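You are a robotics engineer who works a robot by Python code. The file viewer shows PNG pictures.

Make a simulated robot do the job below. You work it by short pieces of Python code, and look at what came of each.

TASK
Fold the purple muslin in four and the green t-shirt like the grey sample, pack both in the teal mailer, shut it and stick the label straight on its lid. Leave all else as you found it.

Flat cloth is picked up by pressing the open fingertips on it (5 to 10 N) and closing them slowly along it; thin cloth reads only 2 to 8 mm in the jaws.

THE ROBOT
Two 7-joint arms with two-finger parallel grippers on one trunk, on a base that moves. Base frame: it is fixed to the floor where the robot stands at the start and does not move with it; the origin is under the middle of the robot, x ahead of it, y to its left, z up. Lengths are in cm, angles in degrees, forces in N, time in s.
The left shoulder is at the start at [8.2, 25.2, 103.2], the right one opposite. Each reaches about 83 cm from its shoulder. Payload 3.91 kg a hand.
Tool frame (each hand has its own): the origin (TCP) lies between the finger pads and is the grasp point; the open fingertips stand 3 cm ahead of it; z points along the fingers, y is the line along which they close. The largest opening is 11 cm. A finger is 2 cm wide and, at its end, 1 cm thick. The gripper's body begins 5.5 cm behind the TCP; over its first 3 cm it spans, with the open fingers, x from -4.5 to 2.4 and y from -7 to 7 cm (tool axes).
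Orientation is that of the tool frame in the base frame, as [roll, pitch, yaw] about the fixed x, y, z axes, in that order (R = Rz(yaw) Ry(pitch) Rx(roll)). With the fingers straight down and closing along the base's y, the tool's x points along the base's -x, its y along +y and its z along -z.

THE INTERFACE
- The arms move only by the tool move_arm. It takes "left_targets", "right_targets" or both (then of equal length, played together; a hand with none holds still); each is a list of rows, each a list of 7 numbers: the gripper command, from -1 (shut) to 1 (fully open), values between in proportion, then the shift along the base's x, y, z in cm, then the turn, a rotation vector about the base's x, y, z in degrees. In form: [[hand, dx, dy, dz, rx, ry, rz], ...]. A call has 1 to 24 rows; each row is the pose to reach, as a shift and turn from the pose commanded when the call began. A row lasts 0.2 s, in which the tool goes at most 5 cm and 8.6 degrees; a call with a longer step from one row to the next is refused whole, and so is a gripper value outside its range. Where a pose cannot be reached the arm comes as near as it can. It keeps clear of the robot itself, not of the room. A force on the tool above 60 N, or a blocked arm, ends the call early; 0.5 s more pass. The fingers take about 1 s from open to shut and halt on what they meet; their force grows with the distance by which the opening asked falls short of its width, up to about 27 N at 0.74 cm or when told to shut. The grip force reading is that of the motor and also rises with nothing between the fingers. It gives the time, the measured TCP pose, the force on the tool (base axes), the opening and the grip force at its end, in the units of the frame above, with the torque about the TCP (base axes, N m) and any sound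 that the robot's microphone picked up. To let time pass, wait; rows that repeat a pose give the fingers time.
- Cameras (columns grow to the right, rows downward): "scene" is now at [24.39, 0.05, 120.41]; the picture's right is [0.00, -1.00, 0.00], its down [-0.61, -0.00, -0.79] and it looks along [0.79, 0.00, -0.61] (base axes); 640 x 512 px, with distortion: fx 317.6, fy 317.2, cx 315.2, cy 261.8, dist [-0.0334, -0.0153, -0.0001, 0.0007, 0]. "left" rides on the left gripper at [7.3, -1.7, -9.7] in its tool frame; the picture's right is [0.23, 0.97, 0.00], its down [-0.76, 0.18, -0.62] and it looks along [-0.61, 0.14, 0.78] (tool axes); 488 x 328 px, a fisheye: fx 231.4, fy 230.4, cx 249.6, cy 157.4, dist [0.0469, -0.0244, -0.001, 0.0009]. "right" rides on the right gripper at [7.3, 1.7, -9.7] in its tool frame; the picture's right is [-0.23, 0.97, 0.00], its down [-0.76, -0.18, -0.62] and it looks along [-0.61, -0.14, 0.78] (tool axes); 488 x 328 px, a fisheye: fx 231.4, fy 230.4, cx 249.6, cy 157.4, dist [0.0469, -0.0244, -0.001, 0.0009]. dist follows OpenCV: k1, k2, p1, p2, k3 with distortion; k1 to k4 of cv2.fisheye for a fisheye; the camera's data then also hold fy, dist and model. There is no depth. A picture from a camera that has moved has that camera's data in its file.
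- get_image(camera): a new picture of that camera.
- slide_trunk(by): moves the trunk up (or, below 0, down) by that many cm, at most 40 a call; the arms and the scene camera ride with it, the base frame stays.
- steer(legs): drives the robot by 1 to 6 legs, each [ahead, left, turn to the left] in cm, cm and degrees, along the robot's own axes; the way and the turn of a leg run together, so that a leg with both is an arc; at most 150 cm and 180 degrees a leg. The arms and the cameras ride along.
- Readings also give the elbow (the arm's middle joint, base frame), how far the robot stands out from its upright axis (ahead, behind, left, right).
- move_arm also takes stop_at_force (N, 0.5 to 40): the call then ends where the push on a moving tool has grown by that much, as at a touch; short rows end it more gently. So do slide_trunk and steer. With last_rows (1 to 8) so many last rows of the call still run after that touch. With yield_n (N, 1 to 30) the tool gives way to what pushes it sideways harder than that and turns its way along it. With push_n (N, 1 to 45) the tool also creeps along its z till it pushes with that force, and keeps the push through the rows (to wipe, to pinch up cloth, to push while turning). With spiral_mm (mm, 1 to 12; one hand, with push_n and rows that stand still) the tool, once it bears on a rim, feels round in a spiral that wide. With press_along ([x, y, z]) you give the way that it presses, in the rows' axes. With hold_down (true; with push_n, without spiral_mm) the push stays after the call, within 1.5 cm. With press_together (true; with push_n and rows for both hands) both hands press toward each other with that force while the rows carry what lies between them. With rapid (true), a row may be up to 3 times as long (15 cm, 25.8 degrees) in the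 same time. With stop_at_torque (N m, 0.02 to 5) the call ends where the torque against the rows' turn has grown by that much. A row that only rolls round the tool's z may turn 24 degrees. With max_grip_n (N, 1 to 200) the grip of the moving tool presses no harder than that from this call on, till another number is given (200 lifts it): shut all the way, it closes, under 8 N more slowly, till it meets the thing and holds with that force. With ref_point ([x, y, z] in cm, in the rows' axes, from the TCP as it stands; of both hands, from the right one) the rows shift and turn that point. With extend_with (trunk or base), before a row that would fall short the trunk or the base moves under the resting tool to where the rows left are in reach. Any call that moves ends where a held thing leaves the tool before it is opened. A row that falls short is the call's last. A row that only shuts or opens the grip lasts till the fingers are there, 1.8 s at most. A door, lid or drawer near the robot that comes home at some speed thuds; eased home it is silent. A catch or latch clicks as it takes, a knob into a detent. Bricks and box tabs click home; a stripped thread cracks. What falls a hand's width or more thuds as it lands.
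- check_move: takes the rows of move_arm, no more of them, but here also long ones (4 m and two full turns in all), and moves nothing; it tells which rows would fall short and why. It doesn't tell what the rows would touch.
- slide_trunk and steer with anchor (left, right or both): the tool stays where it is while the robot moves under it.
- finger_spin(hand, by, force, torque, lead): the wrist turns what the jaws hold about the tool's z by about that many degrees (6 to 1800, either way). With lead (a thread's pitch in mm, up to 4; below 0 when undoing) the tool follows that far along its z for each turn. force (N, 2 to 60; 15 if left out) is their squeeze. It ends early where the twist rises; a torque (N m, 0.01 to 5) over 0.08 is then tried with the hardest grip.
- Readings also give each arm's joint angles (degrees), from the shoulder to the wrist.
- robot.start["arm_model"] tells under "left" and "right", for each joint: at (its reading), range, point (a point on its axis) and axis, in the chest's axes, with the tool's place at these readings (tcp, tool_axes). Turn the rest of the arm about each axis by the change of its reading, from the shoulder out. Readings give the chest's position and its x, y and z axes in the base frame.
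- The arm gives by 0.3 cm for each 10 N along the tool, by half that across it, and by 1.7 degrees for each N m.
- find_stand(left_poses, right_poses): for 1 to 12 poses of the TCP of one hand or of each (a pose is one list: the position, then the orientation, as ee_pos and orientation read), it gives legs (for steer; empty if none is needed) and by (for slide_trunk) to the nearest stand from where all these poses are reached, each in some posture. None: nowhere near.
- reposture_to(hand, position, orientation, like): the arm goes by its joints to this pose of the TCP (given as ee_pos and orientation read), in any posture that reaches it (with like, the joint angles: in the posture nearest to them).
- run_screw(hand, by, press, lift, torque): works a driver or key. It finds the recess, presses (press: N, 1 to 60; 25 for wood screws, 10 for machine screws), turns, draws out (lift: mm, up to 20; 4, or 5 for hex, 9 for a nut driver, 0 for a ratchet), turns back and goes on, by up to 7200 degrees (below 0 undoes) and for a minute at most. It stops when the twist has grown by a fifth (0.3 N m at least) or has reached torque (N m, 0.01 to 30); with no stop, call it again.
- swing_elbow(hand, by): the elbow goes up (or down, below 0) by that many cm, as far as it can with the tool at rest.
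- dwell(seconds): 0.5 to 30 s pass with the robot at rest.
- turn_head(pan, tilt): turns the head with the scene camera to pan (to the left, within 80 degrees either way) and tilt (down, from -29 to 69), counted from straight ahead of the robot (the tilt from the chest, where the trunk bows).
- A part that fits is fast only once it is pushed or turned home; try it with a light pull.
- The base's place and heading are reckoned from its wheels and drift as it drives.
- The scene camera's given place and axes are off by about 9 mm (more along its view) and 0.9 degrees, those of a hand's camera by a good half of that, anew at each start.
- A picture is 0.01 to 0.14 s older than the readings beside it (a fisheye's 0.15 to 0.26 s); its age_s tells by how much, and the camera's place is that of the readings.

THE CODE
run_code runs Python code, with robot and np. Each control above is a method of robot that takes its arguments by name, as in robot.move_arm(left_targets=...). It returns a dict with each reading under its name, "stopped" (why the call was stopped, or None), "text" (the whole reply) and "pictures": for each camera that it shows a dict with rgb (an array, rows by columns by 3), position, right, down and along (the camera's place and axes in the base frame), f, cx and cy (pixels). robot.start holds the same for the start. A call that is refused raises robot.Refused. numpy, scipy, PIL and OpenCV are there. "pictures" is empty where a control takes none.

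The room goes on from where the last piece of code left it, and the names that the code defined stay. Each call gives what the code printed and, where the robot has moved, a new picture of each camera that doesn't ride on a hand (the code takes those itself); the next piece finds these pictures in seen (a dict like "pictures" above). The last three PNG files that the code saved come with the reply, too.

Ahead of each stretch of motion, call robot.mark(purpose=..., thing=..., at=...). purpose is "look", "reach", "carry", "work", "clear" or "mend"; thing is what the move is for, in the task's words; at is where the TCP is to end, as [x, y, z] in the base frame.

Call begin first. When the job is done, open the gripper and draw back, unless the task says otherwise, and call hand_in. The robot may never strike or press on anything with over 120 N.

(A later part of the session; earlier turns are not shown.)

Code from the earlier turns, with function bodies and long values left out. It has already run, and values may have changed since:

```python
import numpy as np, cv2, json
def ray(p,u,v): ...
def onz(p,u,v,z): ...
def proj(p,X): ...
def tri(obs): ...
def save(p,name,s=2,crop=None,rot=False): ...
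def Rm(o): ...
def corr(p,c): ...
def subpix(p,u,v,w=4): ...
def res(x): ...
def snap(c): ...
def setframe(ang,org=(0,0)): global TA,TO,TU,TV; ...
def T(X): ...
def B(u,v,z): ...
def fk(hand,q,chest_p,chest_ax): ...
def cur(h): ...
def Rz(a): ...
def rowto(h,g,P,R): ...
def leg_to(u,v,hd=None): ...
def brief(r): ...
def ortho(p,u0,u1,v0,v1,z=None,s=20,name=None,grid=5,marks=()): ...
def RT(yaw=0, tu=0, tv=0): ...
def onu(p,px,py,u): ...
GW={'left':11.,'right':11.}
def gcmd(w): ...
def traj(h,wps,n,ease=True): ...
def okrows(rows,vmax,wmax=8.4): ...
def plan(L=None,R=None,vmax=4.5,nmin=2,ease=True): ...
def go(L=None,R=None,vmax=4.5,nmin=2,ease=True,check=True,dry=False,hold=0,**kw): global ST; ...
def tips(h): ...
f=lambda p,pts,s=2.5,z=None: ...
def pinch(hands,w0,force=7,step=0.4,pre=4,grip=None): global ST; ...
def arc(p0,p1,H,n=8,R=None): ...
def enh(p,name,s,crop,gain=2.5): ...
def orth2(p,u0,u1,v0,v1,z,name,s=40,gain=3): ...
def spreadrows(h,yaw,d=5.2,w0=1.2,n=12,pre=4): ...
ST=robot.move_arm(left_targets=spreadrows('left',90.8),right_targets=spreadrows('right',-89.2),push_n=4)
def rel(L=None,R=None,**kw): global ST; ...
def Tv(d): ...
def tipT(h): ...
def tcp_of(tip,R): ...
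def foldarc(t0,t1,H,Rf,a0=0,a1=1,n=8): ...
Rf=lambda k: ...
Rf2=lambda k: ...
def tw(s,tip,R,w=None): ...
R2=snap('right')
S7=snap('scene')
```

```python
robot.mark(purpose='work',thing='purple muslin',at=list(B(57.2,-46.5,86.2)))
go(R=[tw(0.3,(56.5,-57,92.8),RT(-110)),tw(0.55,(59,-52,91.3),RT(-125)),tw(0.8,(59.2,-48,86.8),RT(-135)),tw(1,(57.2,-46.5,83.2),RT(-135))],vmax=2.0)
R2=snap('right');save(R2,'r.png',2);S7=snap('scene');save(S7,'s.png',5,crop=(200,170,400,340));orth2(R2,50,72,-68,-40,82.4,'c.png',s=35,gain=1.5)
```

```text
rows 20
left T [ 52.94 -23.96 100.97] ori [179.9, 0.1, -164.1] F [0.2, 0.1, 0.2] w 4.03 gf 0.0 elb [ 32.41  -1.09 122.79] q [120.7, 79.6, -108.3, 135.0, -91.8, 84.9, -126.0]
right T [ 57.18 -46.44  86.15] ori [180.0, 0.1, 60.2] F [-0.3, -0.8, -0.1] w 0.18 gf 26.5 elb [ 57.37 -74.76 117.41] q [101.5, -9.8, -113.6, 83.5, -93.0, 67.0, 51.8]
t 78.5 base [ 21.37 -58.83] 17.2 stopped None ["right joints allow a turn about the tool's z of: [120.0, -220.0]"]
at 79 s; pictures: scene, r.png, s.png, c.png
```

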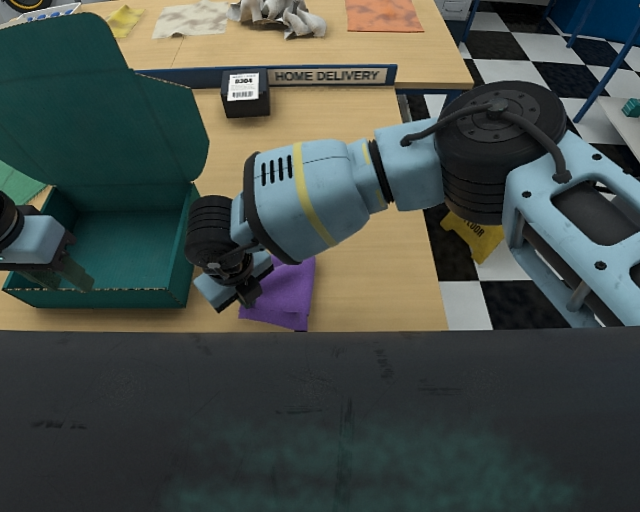

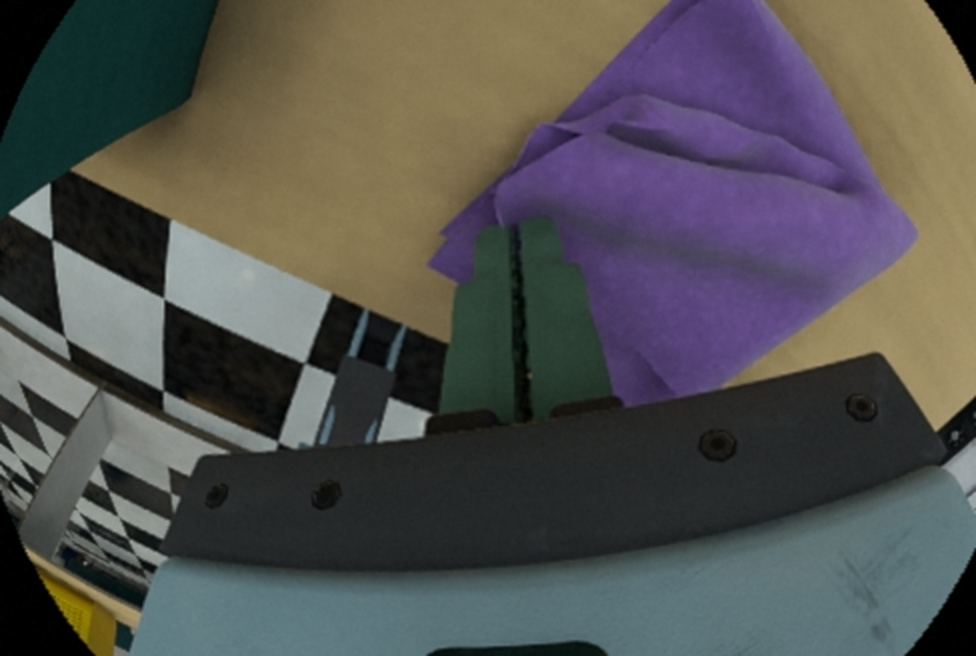

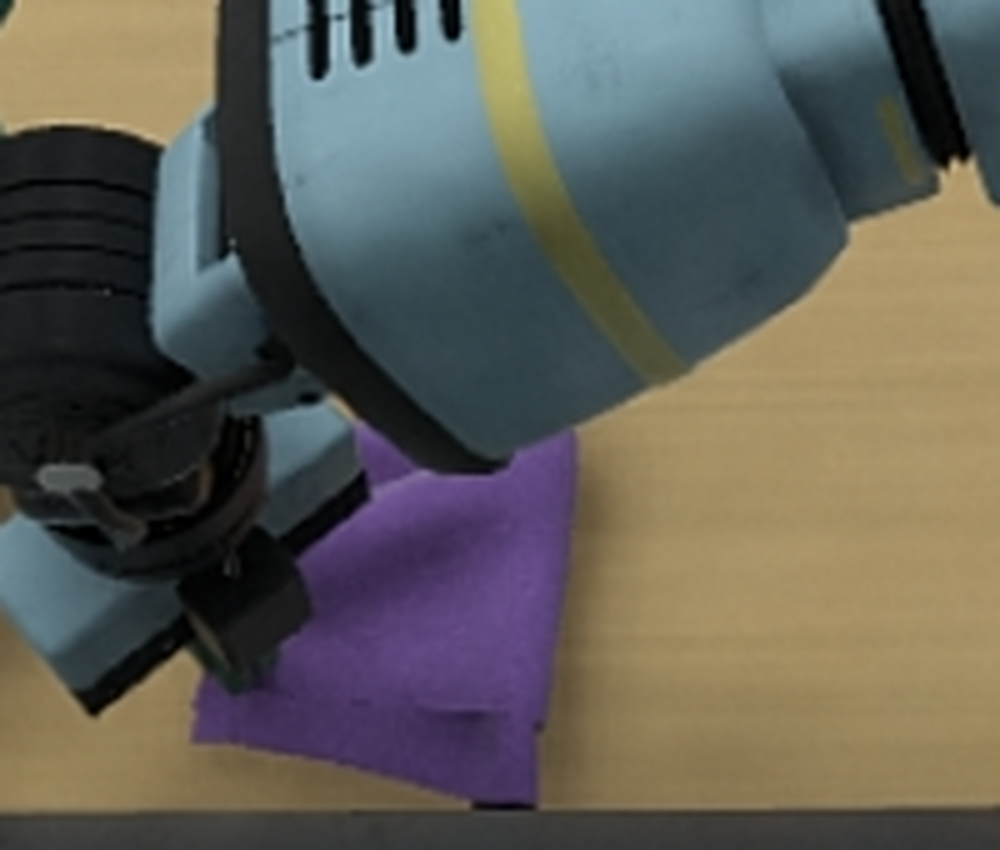

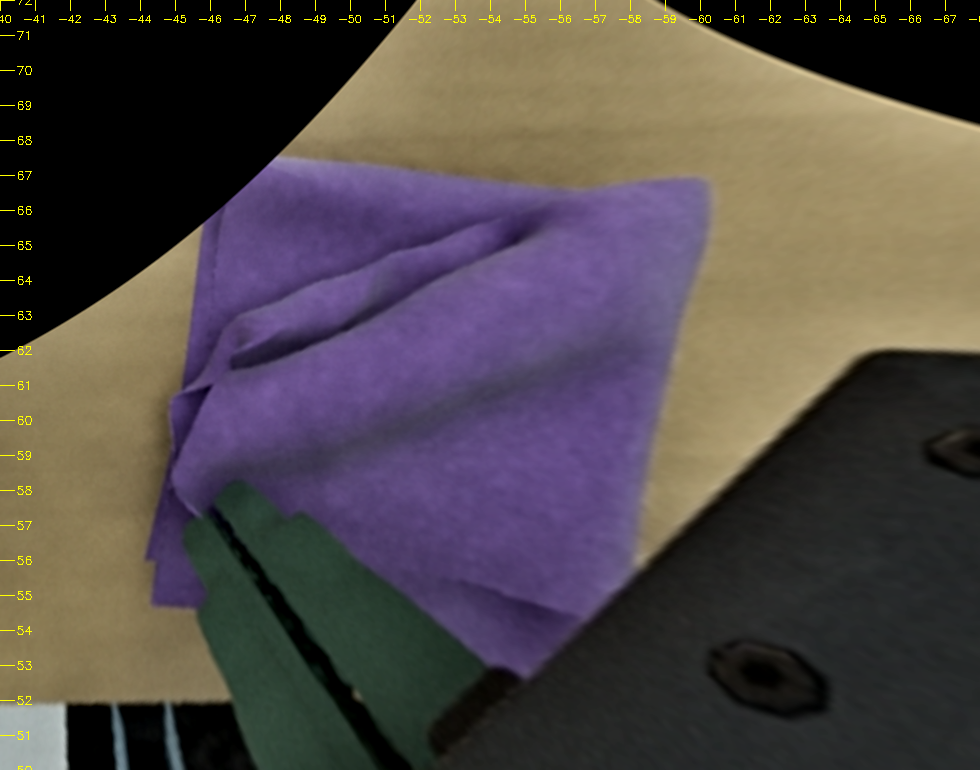

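```python
robot.mark(purpose='clear',thing='purple muslin',at=list(B(61,-47,89.5)))
go(R=[tw(0.12,(57.0,-46.3,83.1),RT(-135),1.4),tw(0.4,(54.6,-43.9,82.9),RT(-135),1.6),tw(0.6,(54.6,-44.0,86),RT(-125),2.0),tw(1,(61,-47,86.8),RT(-85),3.0)],vmax=2.0,ease=False)
R2=snap('right');save(R2,'r.png',2);S7=snap('scene');orth2(R2,50,72,-62,-40,82.6,'c.png',s=40,gain=2)
```

```text
rows 15
left T [ 52.95 -23.97 100.97] ori [179.9, 0.1, -164.1] F [0.1, 0.3, 0.3] w 4.03 gf 0.0 elb [ 32.42  -1.08 122.91] q [120.4, 79.5, -108.5, 134.8, -91.9, 84.7, -126.0]
right T [ 61.05 -47.07  89.84] ori [-179.9, 0.1, 110.7] F [-0.4, -0.2, 0.1] w 2.96 gf 0.0 elb [ 57.82 -75.81 119.4 ] q [104.5, -7.8, -110.5, 80.1, -88.7, 69.8, -5.7]
t 82.0 base [ 21.38 -58.84] 17.2 stopped None ["right joints allow a turn about the tool's z of: [180.0, -160.0]"]
at 82 s; pictures: scene, r.png, c.png
```

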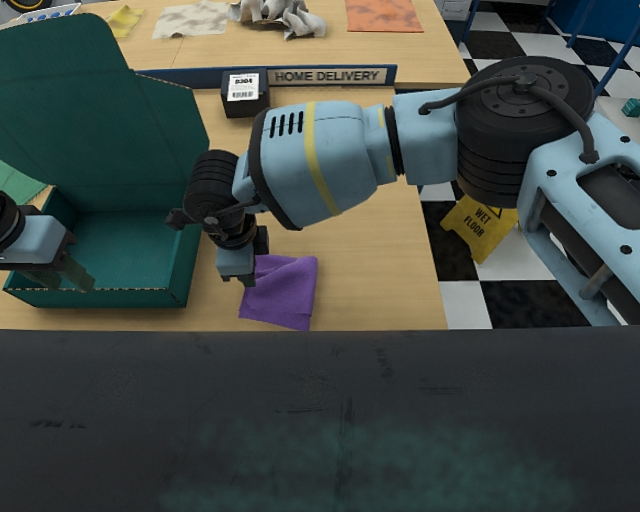

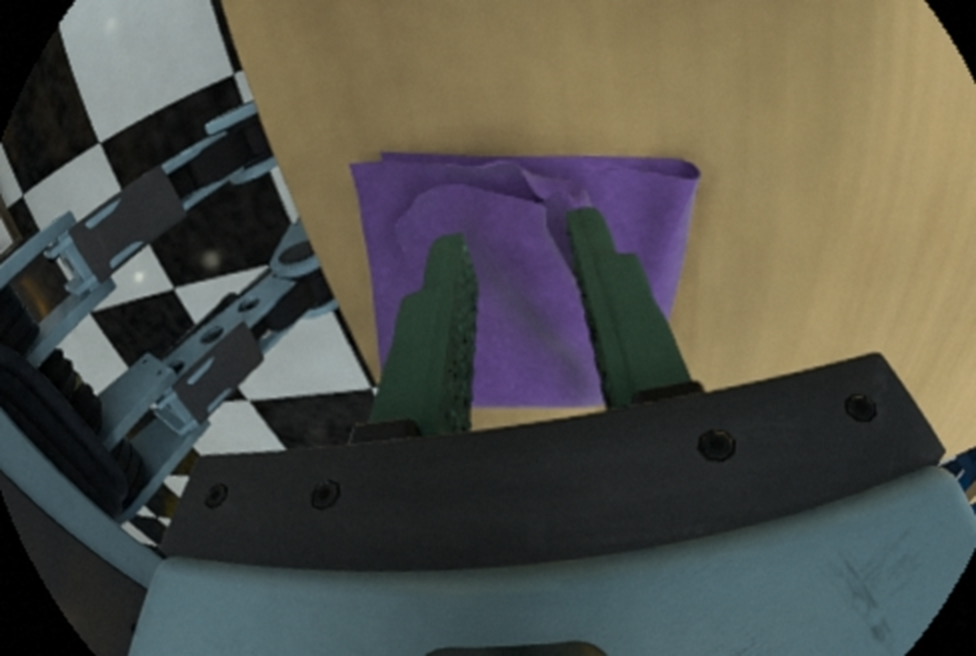

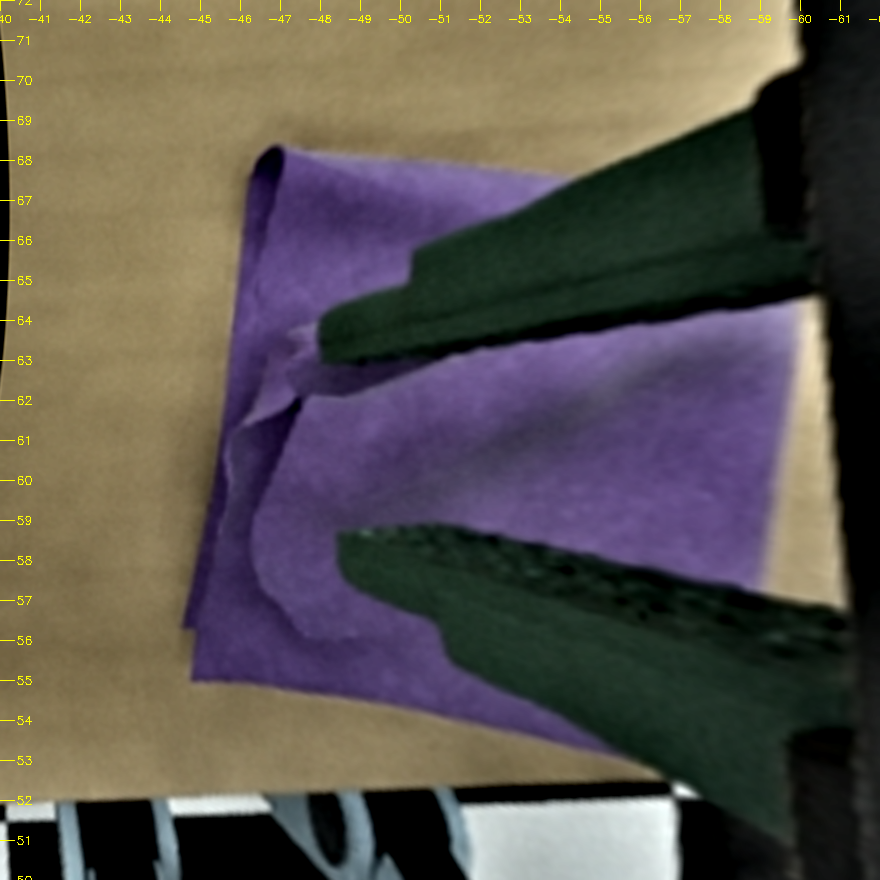

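```python
enh(R2,'r.png',7,(170,60,310,150),gain=2.5)
L2=snap('left'); save(L2,'l.png',2); save(S7,'s.png',9,crop=(225,240,335,340))
```

```text
at 82 s; pictures: r.png, l.png, s.png
```

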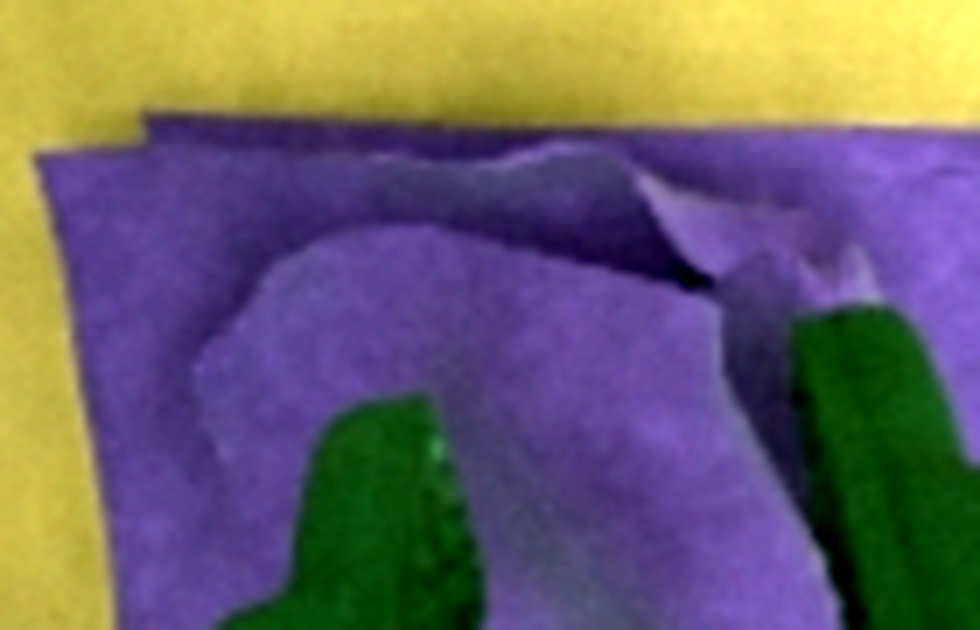

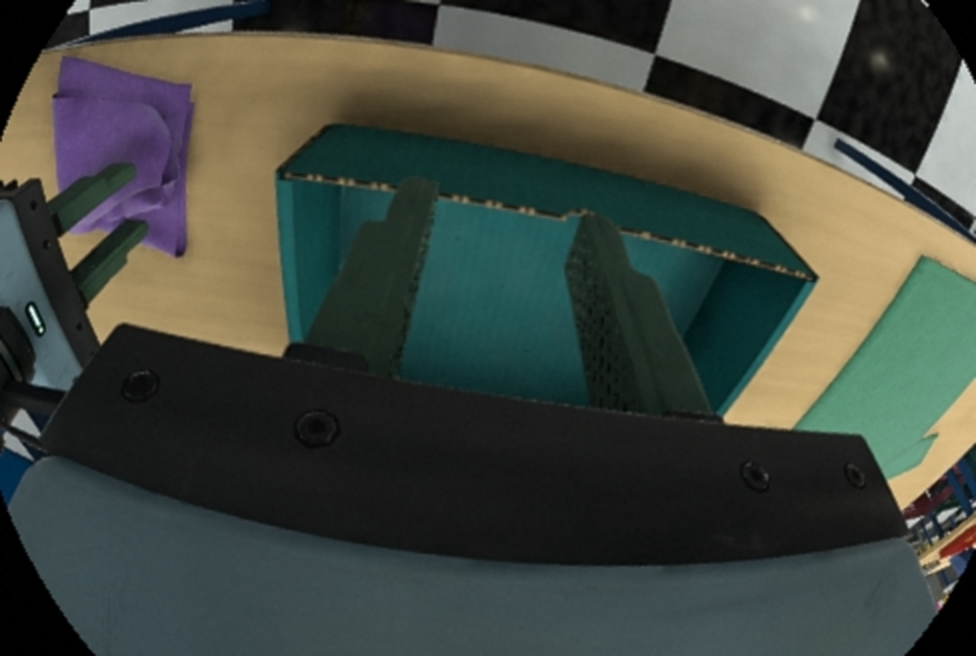

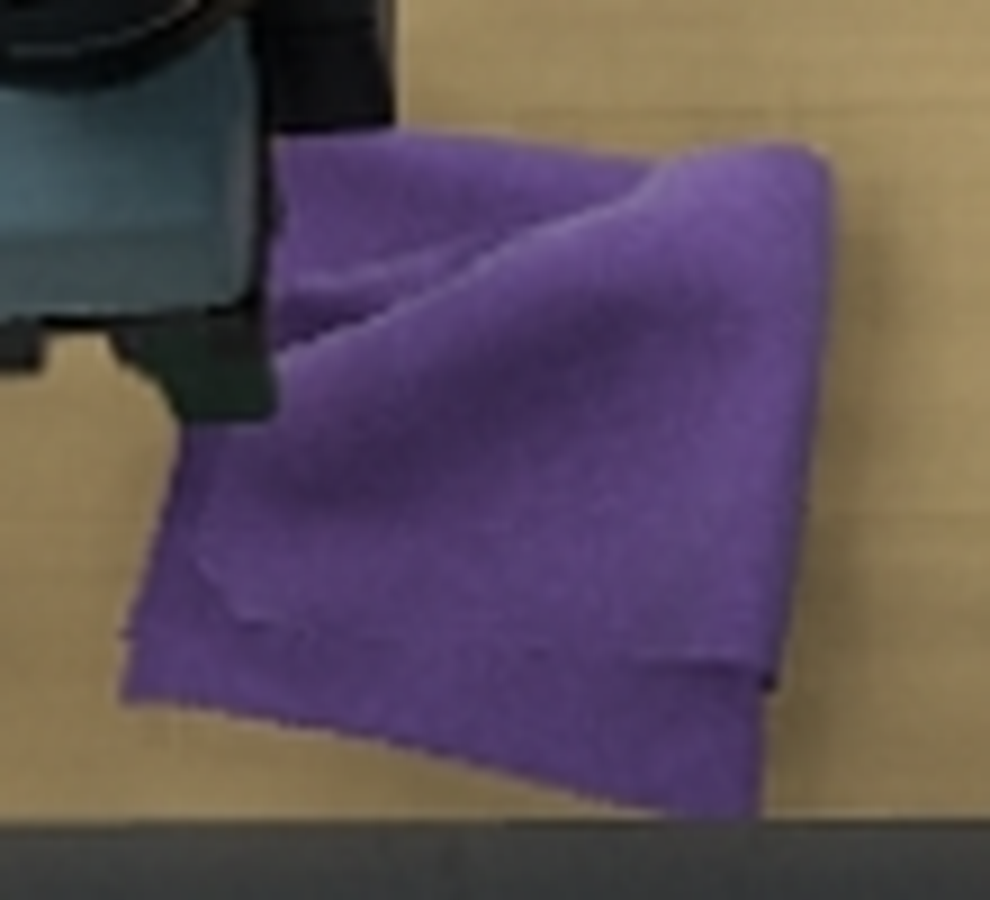

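```python
RL=RT(90,-28);RR=RT(-90,28)
robot.mark(purpose='mend',thing='purple muslin',at=list(B(*tcp_of((58.3,-48,85.5),RL))))
go(L=[(0.45,(54,-32,101),None,None),(0.8,tcp_of((57.5,-45,91),RL),RL,3.2),tw(1,(58.3,-48,85.8),RL)],
   R=[(0.5,tcp_of((59,-56,88),RR),RR,3.2),tw(1,(58.1,-56.3,85.8),RR)])
L2=snap('left');R2=snap('right');S7=snap('scene');orth2(L2,50,72,-62,-40,82.6,'l.png',s=40,gain=2);orth2(R2,50,72,-62,-40,82.4,'r.png',s=40,gain=2)
```

```text
rows 21
left T [ 58.39 -46.56  88.47] ori [-179.8, -28.0, -74.5] F [0.0, 0.3, 0.7] w 3.15 gf 0.1 elb [ 48.71 -11.05 117.6 ] q [100.1, 45.7, -113.3, 118.3, -98.6, 41.0, -20.2]
right T [ 58.08 -57.67  88.39] ori [179.7, -28.2, 105.7] F [0.4, -1.0, 0.8] w 3.26 gf 0.1 elb [ 56.38 -95.32 116.41] q [99.0, 26.1, -111.6, 113.0, -109.3, 42.0, 3.8]
t 86.4 base [ 21.37 -58.83] 17.2 stopped None ["left joints allow a turn about the tool's z of: [150.0, -190.0]", "right joints allow a turn about the tool's z of: [220.0, -230.0]"]
at 86 s; pictures: scene, l.png, r.png
```

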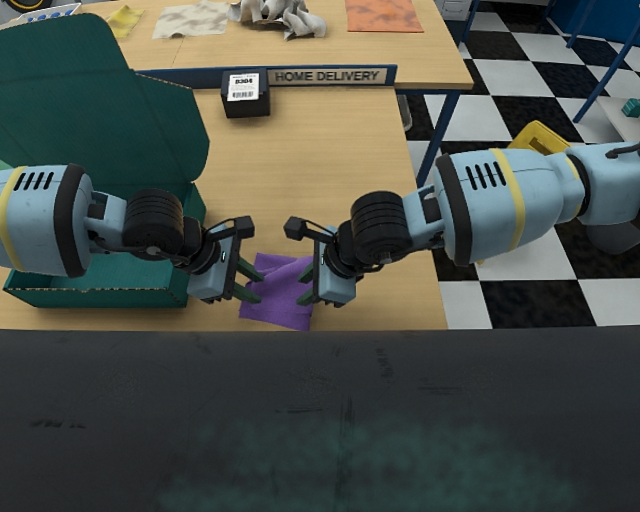

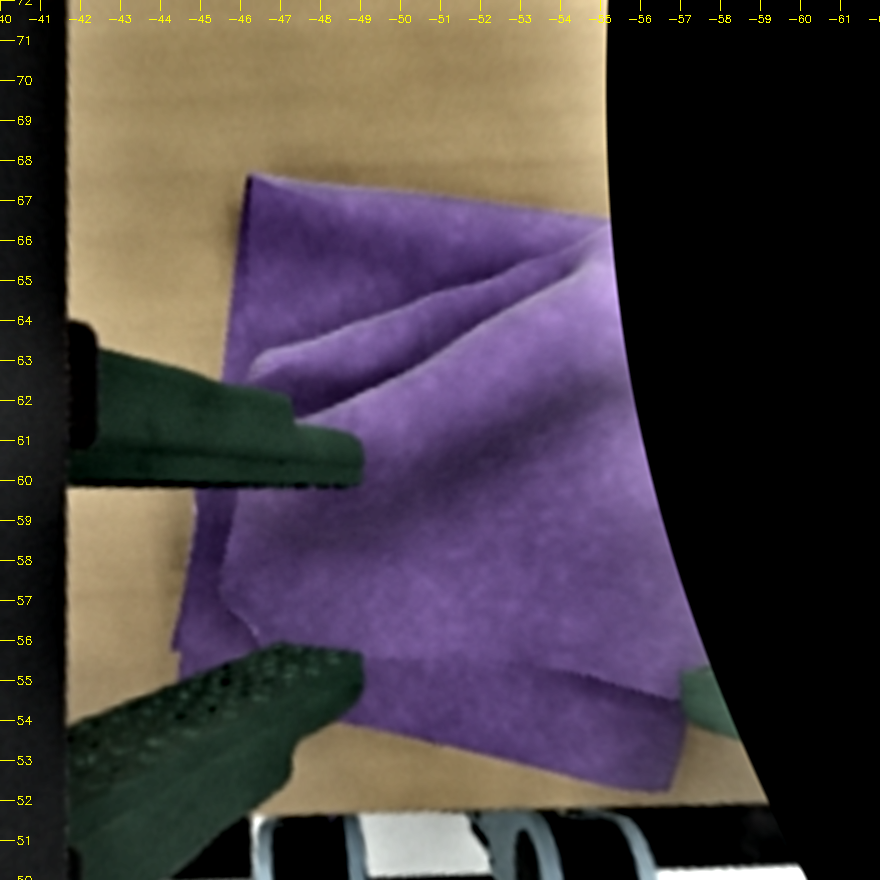

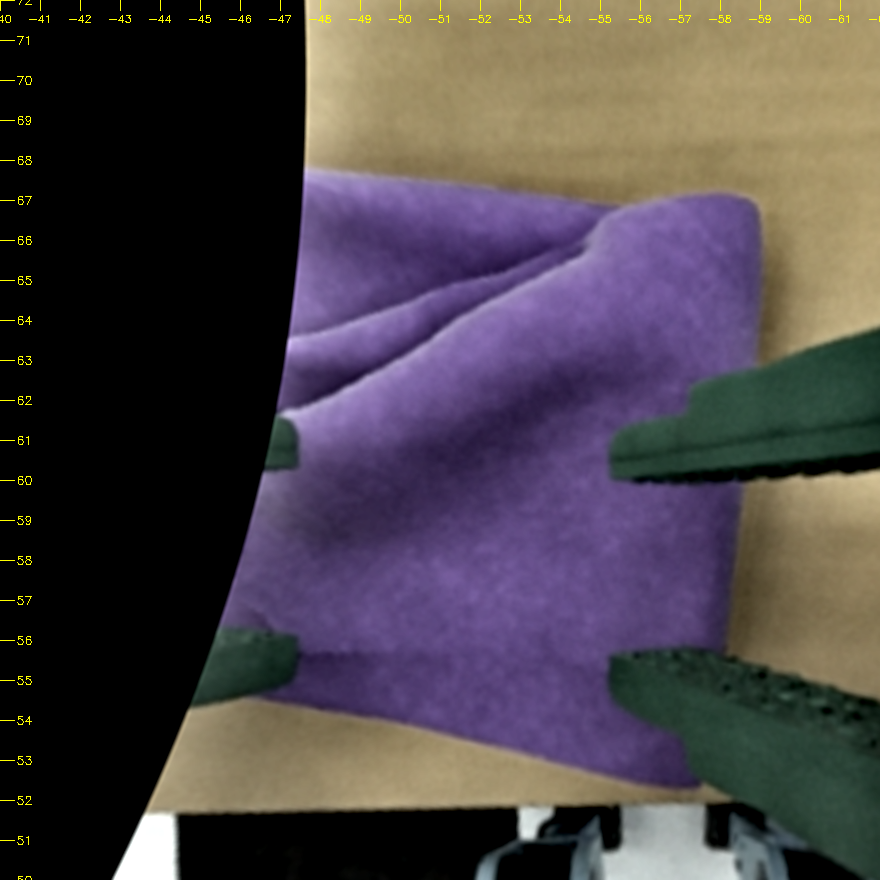

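```python
def pinch(hands,w0,force=7,step=0.4,pre=4,**kw):
    global ST
    ws=[w0]*pre+list(np.arange(w0-step,0.35,-step))+[0,0]
    rows=[[gcmd(w),0,0,0,0,0,0] for w in ws]
    ST=robot.move_arm(**{h+'_targets':rows for h in hands},push_n=force,**kw)
    for h in hands: GW[h]=0
    brief(ST)
go(L=[tw(1,(58.2,-47.5,83.4),RL)],R=[tw(1,(58.0,-55.8,83.2),RR)],vmax=1.2)
pinch(['left','right'],3.2,force=8,press_along=[0,0,-1])
print(tipT('left'),tipT('right'))
L2=snap('left');R2=snap('right');S7=snap('scene');save(L2,'l.png',2);save(R2,'r.png',2);save(S7,'s.png',6,crop=(200,210,360,340))
```

```text
rows 4
left T [ 58.12 -46.12  86.02] ori [-179.8, -28.0, -74.5] F [0.0, 0.3, 0.8] w 3.15 gf 0.0 elb [ 48.5  -11.2  116.29] q [97.1, 45.5, -114.2, 116.3, -100.8, 39.1, -21.1]
right T [ 57.95 -57.25  85.85] ori [179.7, -28.1, 105.7] F [0.4, -0.9, 1.0] w 3.18 gf 0.1 elb [ 56.28 -94.59 114.6 ] q [95.8, 24.7, -112.4, 110.1, -112.1, 40.8, 3.8]
t 87.9 base [ 21.37 -58.84] 17.2 stopped None ["left joints allow a turn about the tool's z of: [160.0, -200.0]", "right joints allow a turn about the tool's z of: [220.0, -230.0]"]
left T [ 58.15 -46.18  85.65] ori [-179.8, -28.2, -74.7] F [0.5, -0.9, 6.4] w 0.18 gf 26.4 elb [ 48.54 -11.32 116.  ] q [96.5, 45.2, -114.0, 115.6, -100.6, 38.9, -21.9]
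right T [ 57.88 -57.16  85.18] ori [179.8, -28.0, 105.9] F [-0.9, 0.0, 8.4] w 0.18 gf 27.2 elb [ 56.24 -94.37 114.1 ] q [94.9, 24.3, -112.5, 109.2, -112.2, 40.6, 3.1]
t 92.4 base [ 21.37 -58.83] 17.2 stopped None ["left joints allow a turn about the tool's z of: [160.0, -200.0]", "right joints allow a turn about the tool's z of: [220.0, -230.0]"]
[ 58.15 -47.6   83.01] [ 57.88 -55.76  82.53]
at 92 s; pictures: scene, l.png, r.png, s.png
```

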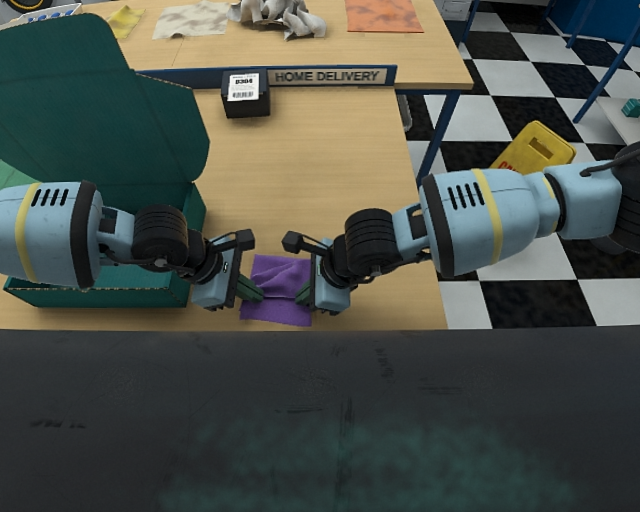

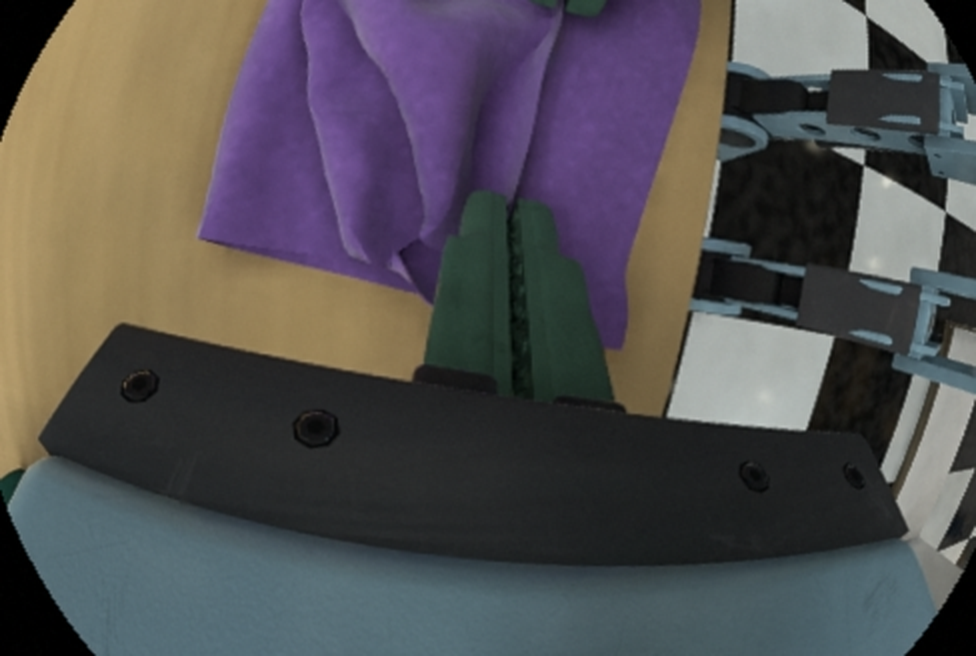

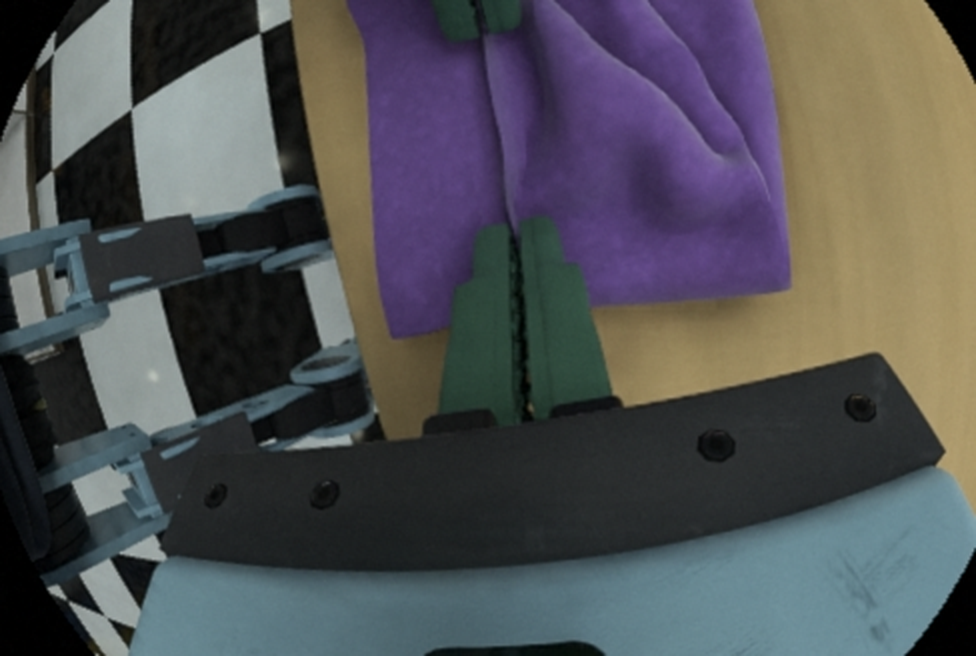

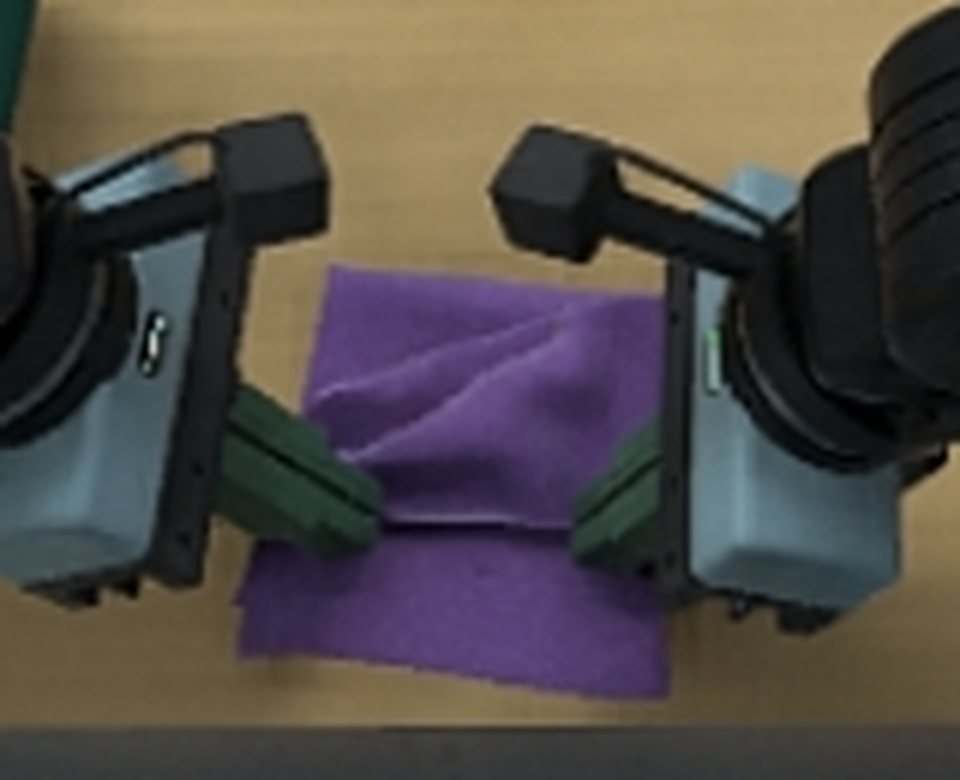

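```python
rel(L=[(0,0.2*i,0,0.8*i) for i in range(1,5)],R=[(0,0.2*i,0,0.8*i) for i in range(1,5)])
L2=snap('left');R2=snap('right');S7=snap('scene');save(L2,'l.png',2);save(R2,'r.png',2);save(S7,'s.png',6,crop=(200,210,360,340))
```

```text
left T [ 58.88 -46.09  88.52] ori [-180.0, -28.0, -74.5] F [0.6, -1.8, 1.0] w 0.18 gf 26.9 elb [ 48.42 -10.76 117.4 ] q [99.3, 46.3, -112.0, 117.2, -96.8, 42.0, -22.8]
right T [ 58.76 -57.17  88.06] ori [179.8, -27.8, 105.8] F [-0.1, 1.0, 0.3] w 0.18 gf 26.9 elb [ 56.53 -94.75 115.87] q [97.9, 25.1, -110.5, 110.7, -107.9, 42.8, 1.7]
t 94.3 base [ 21.38 -58.83] 17.2 stopped None ["left joints allow a turn about the tool's z of: [150.0, -190.0]", "right joints allow a turn about the tool's z of: [220.0, -210.0]"]
at 94 s; pictures: scene, l.png, r.png, s.png
```

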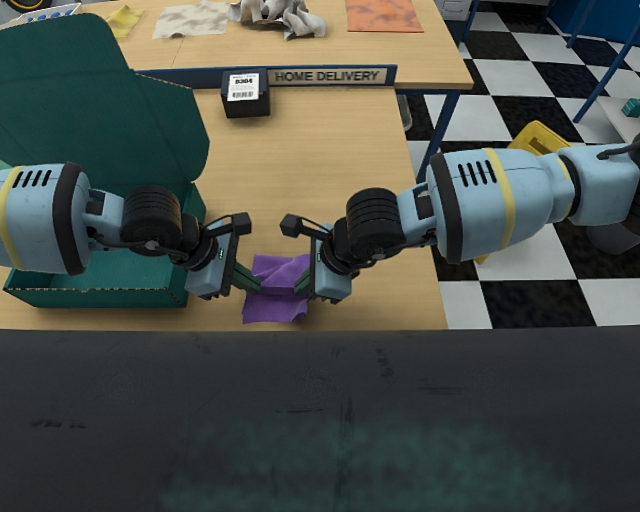

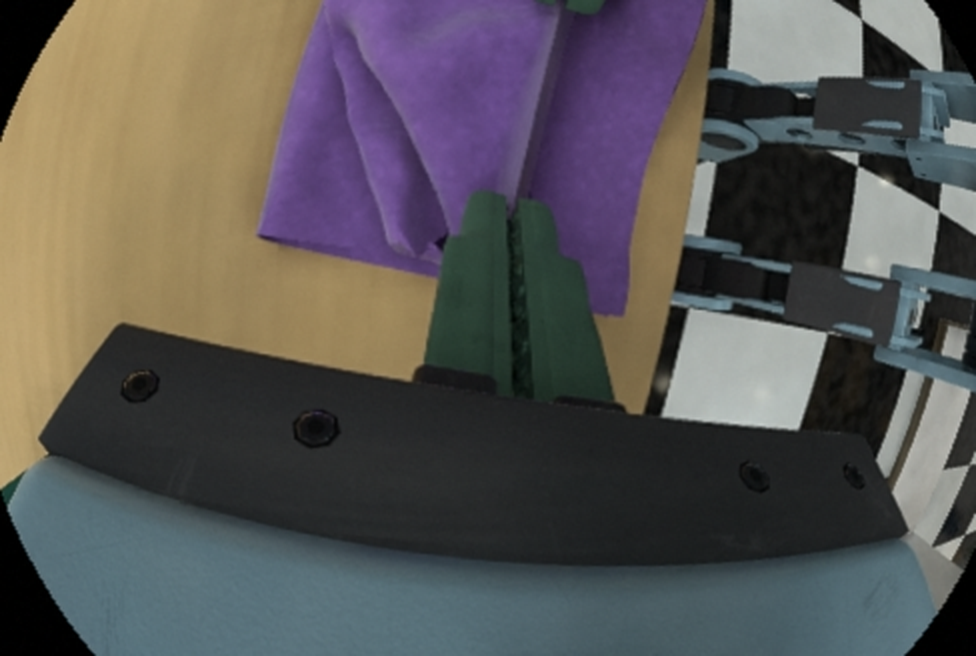

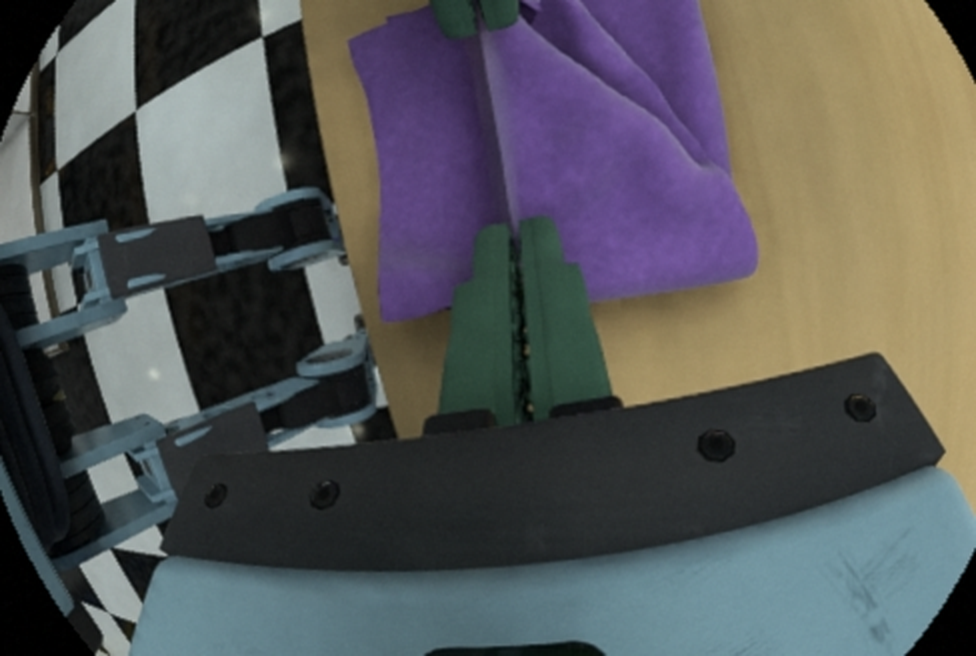

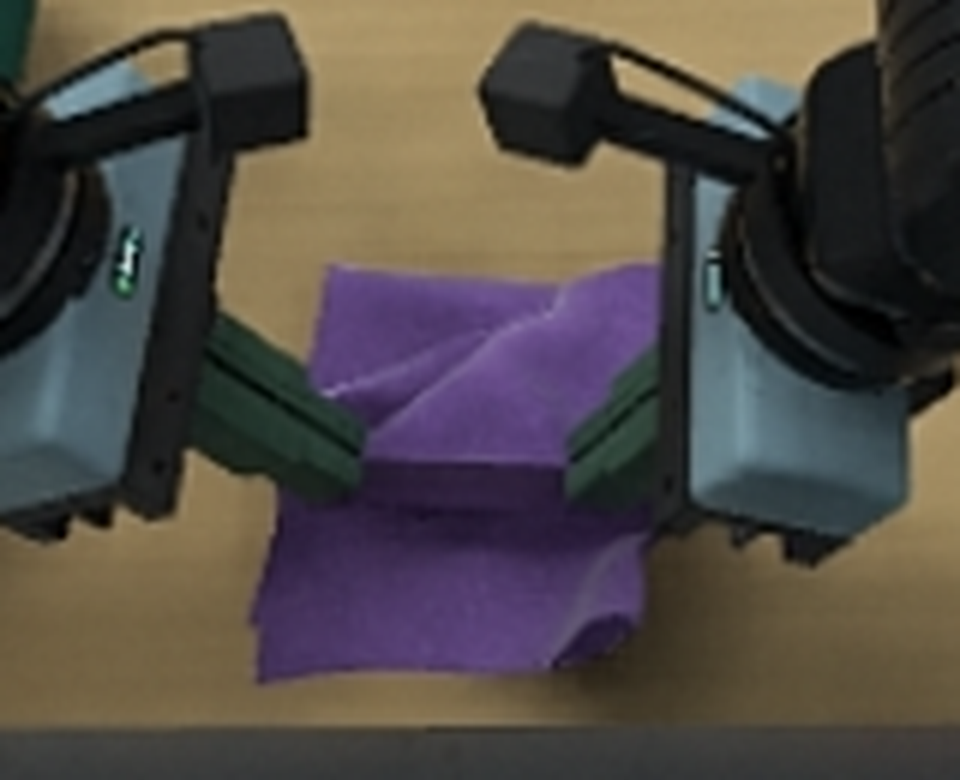

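```python
robot.mark(purpose='mend',thing='purple muslin',at=list(B(54.6,-58,86.2)))
tl=tipT('left')
go(R=[tw(0.2,(58,-56,83.6),RR,0),tw(0.35,(58,-56.1,83.7),RR,3.0),tw(0.55,(58,-58.5,88),RR,3.0),tw(1,(57,-75,92),RT(-90,12),2.6)],
   L=[tw(0.5,tl,RL),tw(1,(57.5,-50.5,88.5),RT(105,-18))],vmax=3.5,ease=False)
go(L=[tw(0.5,(55.5,-55.5,87.5),RT(120,-8)),tw(1,(54.8,-58,83.6),RT(130,0))],vmax=2.5)
L2=snap('left');S7=snap('scene');save(L2,'l.png',2);save(S7,'s.png',6,crop=(200,210,360,340))
```

```text
rows 14
left T [ 57.51 -49.61  91.32] ori [175.4, -17.6, -58.7] F [-0.3, 0.1, 0.5] w 0.18 gf 27.1 elb [ 51.89 -14.94 119.2 ] q [103.5, 37.3, -109.9, 120.9, -102.1, 54.7, 8.9]
right T [ 57.   -75.68  94.89] ori [-179.8, -12.2, 105.6] F [-0.2, -0.4, 0.6] w 2.66 gf 0.1 elb [  48.86 -107.66  123.5 ] q [114.2, 51.4, -115.5, 129.2, -96.3, 59.9, -11.6]
t 98.7 base [ 21.38 -58.83] 17.2 stopped None ["left joints allow a turn about the tool's z of: [180.0, -170.0]", "right joints allow a turn about the tool's z of: [180.0, -160.0]"]
rows 7
left T [ 54.89 -58.02  86.63] ori [179.9, 0.0, -34.4] F [0.1, 0.0, 0.6] w 0.18 gf 26.9 elb [ 56.94 -29.14 116.41] q [99.4, 11.0, -111.5, 108.3, -104.7, 70.8, 49.8]
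right T [ 57.   -75.67  94.89] ori [-179.8, -12.2, 105.6] F [-0.1, -0.4, 0.3] w 2.66 gf 0.1 elb [  48.84 -107.77  123.4 ] q [114.3, 51.5, -115.5, 129.3, -96.3, 59.9, -11.6]
t 100.7 base [ 21.38 -58.83] 17.2 stopped None ["left joints allow a turn about the tool's z of: [220.0, -150.0]"]
at 101 s; pictures: scene, l.png, s.png
```

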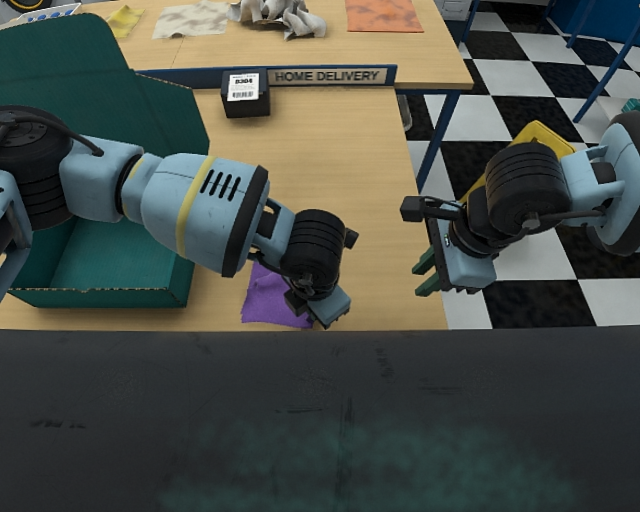

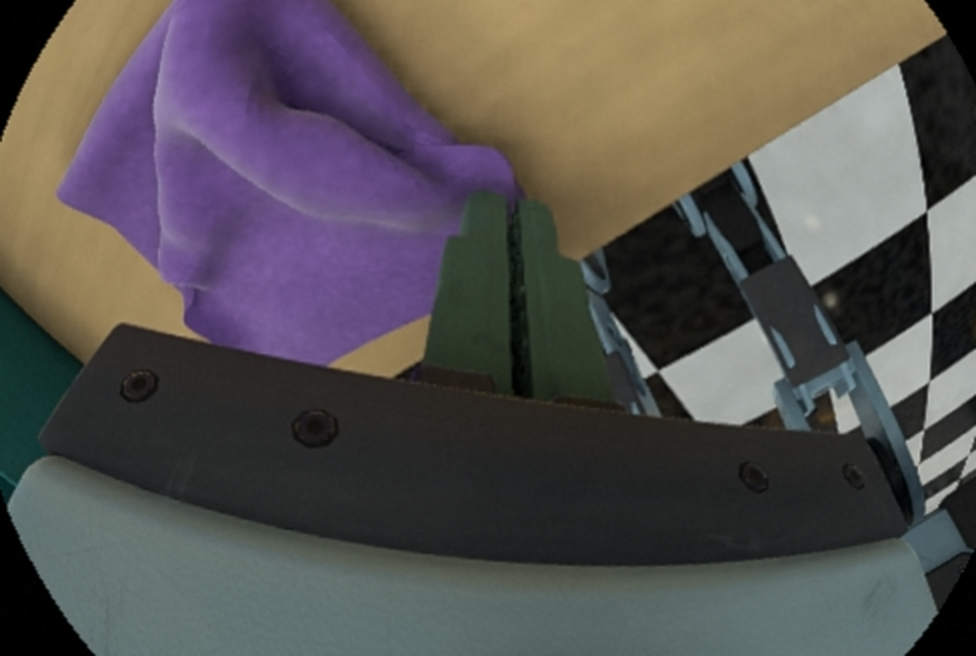

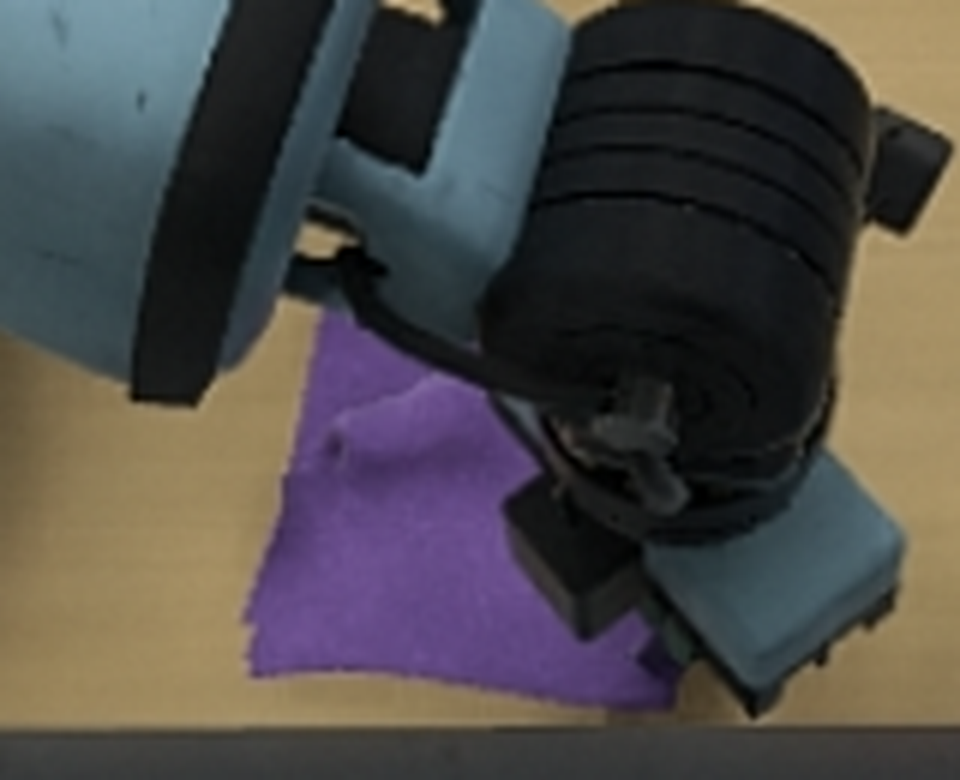

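```python
robot.mark(purpose='mend',thing='purple muslin',at=list(B(60,-50,89.5)))
tl=tipT('left')
go(L=[tw(0.2,tl+[0,0,0.1],RT(130),3.5),tw(0.4,tl+[0.3,0.3,3.5],RT(122),3.5),tw(1,(60,-50,87),RT(47),3.0)],vmax=3,ease=False)
L2=snap('left');S7=snap('scene');save(L2,'l.png',2);orth2(L2,50,72,-66,-40,82.7,'c.png',s=38,gain=2.5)
```

```text
rows 15
left T [ 59.96 -50.05  90.06] ori [180.0, 0.1, -117.3] F [-0.2, 0.0, 0.3] w 2.89 gf 0.3 elb [ 55.78 -22.25 121.7 ] q [109.0, 23.1, -115.5, 110.8, -97.2, 66.4, -45.4]
right T [ 57.01 -75.72  94.88] ori [-179.8, -12.2, 105.6] F [0.0, -0.6, 0.3] w 2.66 gf 0.0 elb [  48.85 -107.76  123.51] q [114.2, 51.4, -115.5, 129.2, -96.3, 59.9, -11.6]
t 109.3 base [ 21.38 -58.84] 17.2 stopped None ["left joints allow a turn about the tool's z of: [120.0, -220.0]"]
at 109 s; pictures: scene, l.png, c.png
```

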